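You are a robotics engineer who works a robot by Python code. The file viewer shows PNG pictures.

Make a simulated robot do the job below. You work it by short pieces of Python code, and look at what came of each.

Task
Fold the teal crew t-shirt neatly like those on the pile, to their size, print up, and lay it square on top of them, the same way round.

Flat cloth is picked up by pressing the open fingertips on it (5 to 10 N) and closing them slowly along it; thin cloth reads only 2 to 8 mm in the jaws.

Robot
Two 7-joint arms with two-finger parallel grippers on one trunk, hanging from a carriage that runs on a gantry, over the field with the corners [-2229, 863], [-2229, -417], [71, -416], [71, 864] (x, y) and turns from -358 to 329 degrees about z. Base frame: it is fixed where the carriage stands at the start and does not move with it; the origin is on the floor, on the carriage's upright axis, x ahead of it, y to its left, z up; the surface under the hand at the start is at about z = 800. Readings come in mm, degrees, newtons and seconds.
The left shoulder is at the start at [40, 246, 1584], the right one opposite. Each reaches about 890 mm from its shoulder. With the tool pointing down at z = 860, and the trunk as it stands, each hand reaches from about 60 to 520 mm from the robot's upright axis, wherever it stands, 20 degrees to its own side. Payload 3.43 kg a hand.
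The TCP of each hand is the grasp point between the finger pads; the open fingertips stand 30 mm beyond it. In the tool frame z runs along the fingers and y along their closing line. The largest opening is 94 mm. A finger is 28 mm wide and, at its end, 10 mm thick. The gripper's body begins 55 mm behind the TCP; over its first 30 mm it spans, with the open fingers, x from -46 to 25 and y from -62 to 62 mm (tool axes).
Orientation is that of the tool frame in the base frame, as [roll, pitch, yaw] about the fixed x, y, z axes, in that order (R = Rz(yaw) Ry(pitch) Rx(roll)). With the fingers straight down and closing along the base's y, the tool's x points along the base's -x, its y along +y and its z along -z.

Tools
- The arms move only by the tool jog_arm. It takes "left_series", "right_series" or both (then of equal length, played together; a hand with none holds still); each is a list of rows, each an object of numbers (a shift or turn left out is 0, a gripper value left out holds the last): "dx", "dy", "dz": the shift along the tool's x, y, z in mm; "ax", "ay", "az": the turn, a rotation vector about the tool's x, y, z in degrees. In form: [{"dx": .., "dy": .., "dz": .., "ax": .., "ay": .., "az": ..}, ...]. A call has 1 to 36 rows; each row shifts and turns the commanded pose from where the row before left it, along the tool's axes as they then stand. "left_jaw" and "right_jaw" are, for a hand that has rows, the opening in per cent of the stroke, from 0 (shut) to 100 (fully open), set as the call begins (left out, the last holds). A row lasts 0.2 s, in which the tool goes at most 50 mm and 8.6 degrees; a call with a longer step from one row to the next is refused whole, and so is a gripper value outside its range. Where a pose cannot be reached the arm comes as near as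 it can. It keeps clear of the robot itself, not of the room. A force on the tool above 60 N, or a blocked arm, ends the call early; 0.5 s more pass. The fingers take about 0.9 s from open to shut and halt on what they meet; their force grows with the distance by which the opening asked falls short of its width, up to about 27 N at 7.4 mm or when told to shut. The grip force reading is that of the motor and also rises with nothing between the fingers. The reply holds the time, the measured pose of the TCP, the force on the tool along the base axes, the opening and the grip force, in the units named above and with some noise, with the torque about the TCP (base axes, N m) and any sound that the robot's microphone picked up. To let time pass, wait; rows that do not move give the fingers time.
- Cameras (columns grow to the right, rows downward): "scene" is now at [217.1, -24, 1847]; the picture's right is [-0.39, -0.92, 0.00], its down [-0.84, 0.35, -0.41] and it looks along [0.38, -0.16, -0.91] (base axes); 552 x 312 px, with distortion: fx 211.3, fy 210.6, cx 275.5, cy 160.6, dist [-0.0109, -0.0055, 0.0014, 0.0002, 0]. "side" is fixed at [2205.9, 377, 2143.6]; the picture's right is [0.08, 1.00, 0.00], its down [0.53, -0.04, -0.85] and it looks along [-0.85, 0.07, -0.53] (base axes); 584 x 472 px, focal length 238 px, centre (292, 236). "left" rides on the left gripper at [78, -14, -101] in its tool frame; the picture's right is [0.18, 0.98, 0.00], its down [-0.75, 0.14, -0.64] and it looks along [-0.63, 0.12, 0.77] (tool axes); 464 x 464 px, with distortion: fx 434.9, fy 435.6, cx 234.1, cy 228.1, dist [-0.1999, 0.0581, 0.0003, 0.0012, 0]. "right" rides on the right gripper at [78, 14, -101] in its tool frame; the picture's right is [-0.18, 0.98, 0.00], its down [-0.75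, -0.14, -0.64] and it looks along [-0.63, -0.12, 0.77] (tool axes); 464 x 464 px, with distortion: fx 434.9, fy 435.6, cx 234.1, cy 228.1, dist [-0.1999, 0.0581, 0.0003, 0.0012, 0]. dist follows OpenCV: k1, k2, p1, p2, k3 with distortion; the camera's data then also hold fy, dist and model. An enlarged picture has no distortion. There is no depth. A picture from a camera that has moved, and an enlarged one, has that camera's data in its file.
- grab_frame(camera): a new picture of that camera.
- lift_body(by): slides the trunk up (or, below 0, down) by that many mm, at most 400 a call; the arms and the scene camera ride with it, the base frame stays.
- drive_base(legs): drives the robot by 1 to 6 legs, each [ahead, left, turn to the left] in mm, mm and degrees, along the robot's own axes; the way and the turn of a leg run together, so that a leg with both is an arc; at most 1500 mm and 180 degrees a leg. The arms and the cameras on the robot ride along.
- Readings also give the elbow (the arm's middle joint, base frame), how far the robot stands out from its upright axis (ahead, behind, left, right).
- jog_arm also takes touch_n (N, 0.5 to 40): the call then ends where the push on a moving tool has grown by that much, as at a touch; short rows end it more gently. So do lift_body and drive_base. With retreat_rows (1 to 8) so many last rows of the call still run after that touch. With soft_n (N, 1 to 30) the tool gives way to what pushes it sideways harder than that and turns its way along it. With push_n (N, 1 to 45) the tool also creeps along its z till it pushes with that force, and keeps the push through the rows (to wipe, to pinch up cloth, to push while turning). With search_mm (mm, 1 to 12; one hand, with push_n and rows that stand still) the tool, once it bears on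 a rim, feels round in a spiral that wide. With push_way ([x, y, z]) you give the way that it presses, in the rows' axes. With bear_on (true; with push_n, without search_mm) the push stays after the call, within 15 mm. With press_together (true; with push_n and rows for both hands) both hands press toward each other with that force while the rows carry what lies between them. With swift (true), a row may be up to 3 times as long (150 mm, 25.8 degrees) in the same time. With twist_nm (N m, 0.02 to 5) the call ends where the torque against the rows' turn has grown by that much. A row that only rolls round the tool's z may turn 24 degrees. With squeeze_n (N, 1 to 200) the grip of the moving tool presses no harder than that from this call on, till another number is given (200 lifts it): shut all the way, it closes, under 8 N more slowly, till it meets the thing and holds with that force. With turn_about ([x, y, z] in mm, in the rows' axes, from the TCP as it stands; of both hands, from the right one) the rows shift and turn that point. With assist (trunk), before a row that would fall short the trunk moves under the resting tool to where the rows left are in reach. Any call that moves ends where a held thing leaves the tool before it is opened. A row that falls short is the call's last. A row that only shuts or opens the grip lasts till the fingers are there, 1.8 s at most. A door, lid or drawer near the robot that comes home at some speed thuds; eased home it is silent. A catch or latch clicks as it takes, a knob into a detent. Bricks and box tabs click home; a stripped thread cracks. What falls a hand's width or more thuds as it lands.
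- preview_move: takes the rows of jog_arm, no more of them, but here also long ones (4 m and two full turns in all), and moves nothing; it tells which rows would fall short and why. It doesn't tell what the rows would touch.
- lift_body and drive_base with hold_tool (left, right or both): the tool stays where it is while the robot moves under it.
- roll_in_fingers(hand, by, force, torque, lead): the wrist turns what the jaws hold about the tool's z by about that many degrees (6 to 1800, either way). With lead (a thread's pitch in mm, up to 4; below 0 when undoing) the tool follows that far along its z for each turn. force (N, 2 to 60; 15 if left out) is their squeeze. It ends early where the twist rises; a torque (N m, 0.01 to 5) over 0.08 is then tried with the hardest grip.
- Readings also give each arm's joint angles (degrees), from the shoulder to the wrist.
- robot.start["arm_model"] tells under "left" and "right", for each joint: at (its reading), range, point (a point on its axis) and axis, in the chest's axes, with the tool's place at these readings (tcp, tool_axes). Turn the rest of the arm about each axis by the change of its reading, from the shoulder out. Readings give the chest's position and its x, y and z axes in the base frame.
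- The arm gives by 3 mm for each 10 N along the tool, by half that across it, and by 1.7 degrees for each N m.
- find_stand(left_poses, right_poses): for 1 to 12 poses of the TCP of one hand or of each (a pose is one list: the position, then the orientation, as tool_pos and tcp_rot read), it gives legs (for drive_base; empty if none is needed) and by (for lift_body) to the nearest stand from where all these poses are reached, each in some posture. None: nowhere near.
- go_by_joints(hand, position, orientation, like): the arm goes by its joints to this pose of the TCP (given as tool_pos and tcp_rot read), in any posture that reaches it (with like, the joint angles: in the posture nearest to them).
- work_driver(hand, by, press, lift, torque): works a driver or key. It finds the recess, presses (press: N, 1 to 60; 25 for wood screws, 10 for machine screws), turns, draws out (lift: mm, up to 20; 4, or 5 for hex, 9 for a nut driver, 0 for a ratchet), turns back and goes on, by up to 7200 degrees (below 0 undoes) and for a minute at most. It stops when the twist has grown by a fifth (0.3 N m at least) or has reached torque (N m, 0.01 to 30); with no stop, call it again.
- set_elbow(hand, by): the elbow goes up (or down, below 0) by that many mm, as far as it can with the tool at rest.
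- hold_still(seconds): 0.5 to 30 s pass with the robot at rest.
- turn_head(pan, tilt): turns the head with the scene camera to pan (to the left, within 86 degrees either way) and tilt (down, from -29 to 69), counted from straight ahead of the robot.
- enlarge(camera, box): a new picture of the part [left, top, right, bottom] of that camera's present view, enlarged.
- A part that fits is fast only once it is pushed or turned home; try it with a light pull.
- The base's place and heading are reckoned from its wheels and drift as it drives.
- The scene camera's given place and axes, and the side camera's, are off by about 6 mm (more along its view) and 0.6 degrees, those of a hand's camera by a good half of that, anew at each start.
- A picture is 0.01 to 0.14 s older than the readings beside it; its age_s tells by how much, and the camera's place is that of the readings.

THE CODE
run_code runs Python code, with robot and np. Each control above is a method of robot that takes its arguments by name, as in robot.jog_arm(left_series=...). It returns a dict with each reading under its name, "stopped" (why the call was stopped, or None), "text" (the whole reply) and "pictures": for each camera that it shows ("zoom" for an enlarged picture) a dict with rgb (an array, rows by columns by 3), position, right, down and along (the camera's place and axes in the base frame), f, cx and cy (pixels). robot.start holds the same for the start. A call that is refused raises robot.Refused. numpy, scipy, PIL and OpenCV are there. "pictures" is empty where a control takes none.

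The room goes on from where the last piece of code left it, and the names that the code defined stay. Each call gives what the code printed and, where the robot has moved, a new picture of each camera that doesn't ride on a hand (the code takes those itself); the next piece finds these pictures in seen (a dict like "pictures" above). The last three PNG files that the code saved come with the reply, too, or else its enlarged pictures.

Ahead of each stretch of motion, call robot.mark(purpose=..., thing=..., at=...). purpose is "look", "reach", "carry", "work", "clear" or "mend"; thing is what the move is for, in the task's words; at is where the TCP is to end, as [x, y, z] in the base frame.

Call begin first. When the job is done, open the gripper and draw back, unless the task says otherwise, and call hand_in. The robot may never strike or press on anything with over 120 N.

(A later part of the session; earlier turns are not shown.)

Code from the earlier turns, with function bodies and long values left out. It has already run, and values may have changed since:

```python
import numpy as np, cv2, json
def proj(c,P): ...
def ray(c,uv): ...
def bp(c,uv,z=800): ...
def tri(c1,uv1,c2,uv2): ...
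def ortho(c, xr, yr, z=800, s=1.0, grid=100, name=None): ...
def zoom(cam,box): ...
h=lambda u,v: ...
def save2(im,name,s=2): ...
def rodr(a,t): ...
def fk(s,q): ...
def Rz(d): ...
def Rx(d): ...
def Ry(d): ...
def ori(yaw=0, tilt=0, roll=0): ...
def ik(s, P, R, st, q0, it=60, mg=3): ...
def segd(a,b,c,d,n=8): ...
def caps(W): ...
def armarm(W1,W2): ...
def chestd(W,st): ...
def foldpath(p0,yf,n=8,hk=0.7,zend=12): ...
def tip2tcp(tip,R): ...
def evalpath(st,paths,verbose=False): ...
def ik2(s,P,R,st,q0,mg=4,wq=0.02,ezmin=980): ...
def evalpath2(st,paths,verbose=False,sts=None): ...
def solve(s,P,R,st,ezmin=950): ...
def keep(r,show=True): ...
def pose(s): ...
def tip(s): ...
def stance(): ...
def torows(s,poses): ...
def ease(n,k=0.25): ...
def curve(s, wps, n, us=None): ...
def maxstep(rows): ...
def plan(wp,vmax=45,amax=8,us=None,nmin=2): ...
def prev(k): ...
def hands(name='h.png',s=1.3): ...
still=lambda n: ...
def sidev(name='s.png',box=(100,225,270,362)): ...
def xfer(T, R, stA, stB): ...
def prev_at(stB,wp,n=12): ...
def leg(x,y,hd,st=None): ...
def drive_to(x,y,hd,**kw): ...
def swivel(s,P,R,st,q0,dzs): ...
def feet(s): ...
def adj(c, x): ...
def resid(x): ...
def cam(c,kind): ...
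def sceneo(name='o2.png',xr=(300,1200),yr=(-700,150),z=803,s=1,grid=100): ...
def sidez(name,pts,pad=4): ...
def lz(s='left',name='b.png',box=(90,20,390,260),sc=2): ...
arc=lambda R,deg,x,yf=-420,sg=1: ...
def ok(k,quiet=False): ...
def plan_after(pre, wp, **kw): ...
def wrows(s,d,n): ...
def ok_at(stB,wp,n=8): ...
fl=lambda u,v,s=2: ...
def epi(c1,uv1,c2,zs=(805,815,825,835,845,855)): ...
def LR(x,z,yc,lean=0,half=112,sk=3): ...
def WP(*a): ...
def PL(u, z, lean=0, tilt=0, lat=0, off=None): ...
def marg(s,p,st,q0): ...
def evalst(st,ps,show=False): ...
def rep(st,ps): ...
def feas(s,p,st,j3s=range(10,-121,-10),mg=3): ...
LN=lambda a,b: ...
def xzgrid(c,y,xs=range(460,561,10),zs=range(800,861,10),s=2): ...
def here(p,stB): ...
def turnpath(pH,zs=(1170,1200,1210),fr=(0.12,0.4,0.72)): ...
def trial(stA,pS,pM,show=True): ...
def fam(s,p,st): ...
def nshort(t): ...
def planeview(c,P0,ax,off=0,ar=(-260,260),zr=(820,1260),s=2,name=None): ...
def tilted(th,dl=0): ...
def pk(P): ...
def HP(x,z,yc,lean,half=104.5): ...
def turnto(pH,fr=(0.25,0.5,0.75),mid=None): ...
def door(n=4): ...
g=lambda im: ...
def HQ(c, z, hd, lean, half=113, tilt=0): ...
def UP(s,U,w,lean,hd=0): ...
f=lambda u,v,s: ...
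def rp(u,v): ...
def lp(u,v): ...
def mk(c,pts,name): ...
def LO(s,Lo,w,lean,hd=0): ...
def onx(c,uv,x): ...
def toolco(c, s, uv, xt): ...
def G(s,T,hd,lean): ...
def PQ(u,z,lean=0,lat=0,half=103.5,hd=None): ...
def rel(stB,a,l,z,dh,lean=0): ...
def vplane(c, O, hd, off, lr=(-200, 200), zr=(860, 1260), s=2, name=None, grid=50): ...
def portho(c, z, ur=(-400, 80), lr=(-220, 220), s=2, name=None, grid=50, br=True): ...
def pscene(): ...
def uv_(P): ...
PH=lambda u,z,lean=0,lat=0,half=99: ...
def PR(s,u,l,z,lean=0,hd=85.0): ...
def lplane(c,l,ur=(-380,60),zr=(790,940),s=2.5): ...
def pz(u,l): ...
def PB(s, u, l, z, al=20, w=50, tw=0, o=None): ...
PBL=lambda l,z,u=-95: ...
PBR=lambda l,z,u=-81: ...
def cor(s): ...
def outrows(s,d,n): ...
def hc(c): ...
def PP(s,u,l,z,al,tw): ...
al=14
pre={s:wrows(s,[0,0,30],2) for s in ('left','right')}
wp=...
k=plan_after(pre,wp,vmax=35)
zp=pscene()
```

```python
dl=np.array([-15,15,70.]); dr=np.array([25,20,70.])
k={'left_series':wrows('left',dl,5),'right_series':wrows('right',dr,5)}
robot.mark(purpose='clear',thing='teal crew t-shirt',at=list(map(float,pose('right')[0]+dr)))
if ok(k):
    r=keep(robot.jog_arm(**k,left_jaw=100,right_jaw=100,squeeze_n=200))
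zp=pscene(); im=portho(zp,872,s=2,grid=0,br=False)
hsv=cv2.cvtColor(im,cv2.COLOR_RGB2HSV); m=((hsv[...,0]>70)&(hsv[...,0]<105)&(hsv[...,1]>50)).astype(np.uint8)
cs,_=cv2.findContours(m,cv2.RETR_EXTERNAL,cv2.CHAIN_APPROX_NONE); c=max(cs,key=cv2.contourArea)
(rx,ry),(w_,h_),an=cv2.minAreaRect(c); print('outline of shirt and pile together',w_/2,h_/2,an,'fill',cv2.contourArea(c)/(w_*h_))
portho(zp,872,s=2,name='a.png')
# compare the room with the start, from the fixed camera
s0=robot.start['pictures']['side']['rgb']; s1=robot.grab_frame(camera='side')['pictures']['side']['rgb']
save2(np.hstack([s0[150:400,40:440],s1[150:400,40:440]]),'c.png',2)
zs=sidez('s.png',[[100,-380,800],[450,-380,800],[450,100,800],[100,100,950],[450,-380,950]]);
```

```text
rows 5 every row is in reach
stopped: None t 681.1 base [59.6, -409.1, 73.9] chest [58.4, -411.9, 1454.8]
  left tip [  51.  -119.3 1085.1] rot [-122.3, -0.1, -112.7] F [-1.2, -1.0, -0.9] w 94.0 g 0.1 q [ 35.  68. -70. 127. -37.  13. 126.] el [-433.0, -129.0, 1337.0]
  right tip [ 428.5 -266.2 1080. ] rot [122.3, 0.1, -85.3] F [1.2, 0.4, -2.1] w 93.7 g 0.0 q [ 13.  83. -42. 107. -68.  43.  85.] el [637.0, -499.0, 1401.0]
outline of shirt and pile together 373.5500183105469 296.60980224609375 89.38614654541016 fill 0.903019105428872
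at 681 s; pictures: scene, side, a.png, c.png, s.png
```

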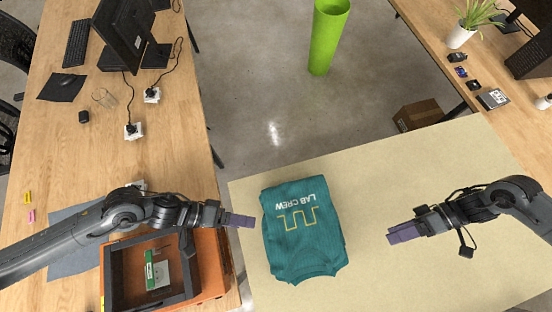

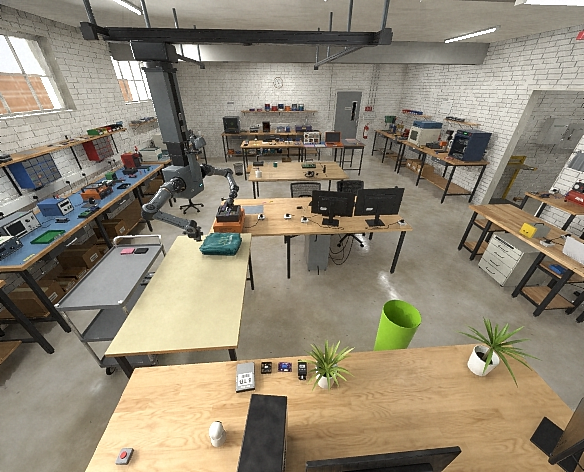

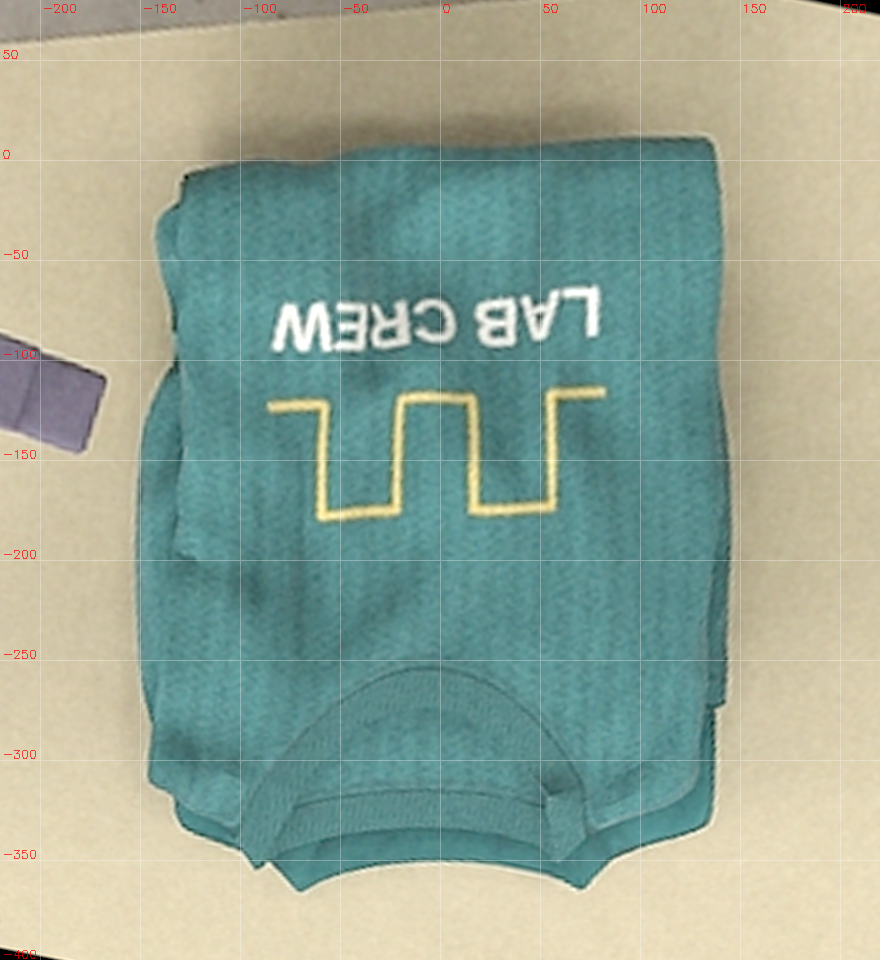

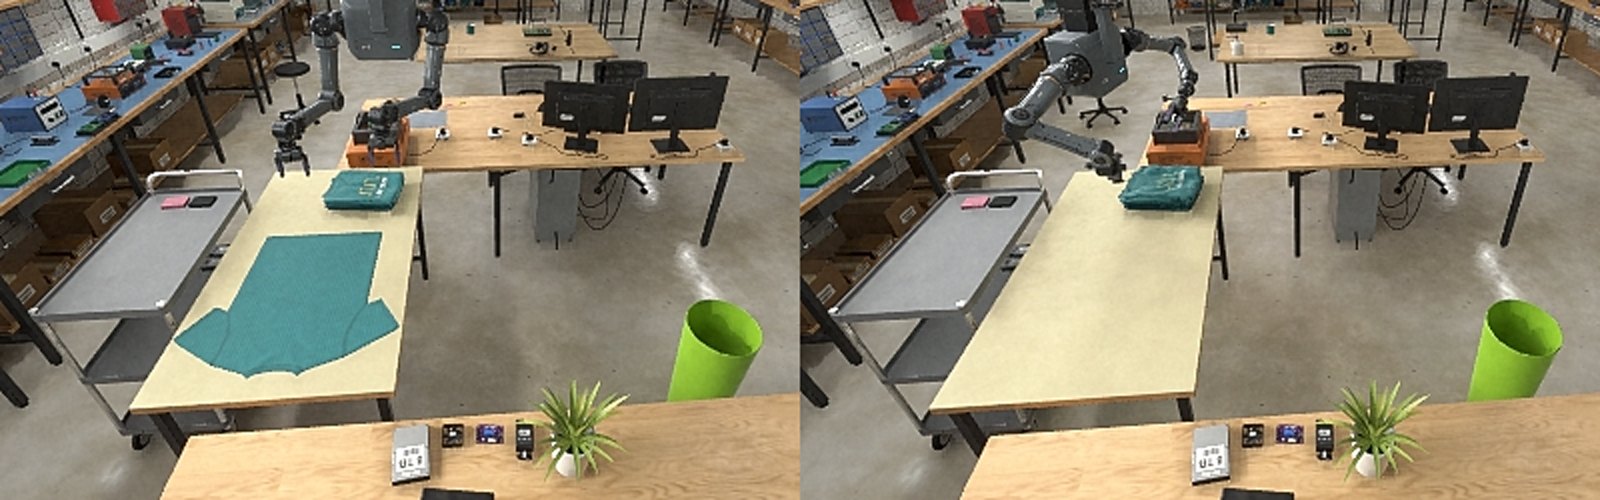

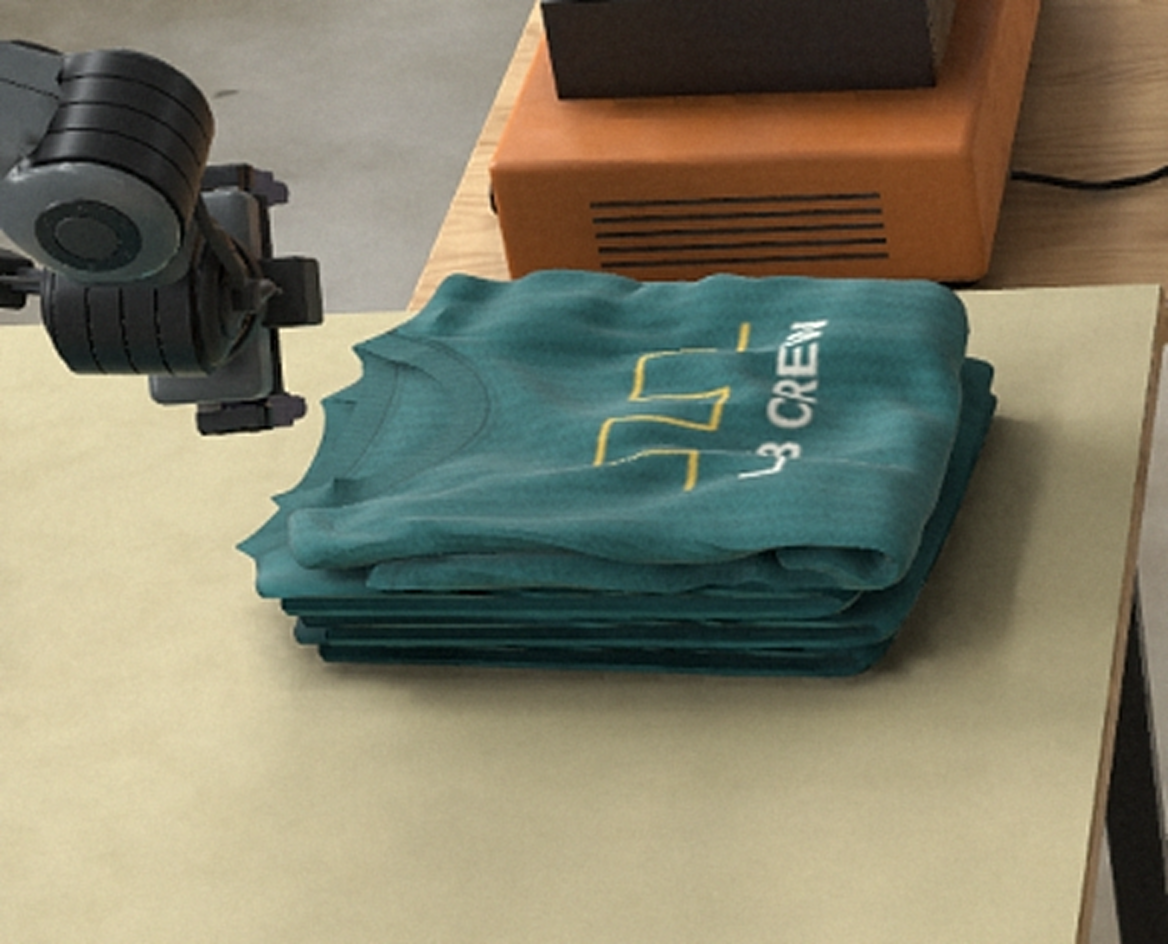

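Request:
hand_in()

```text
Handed in.
```

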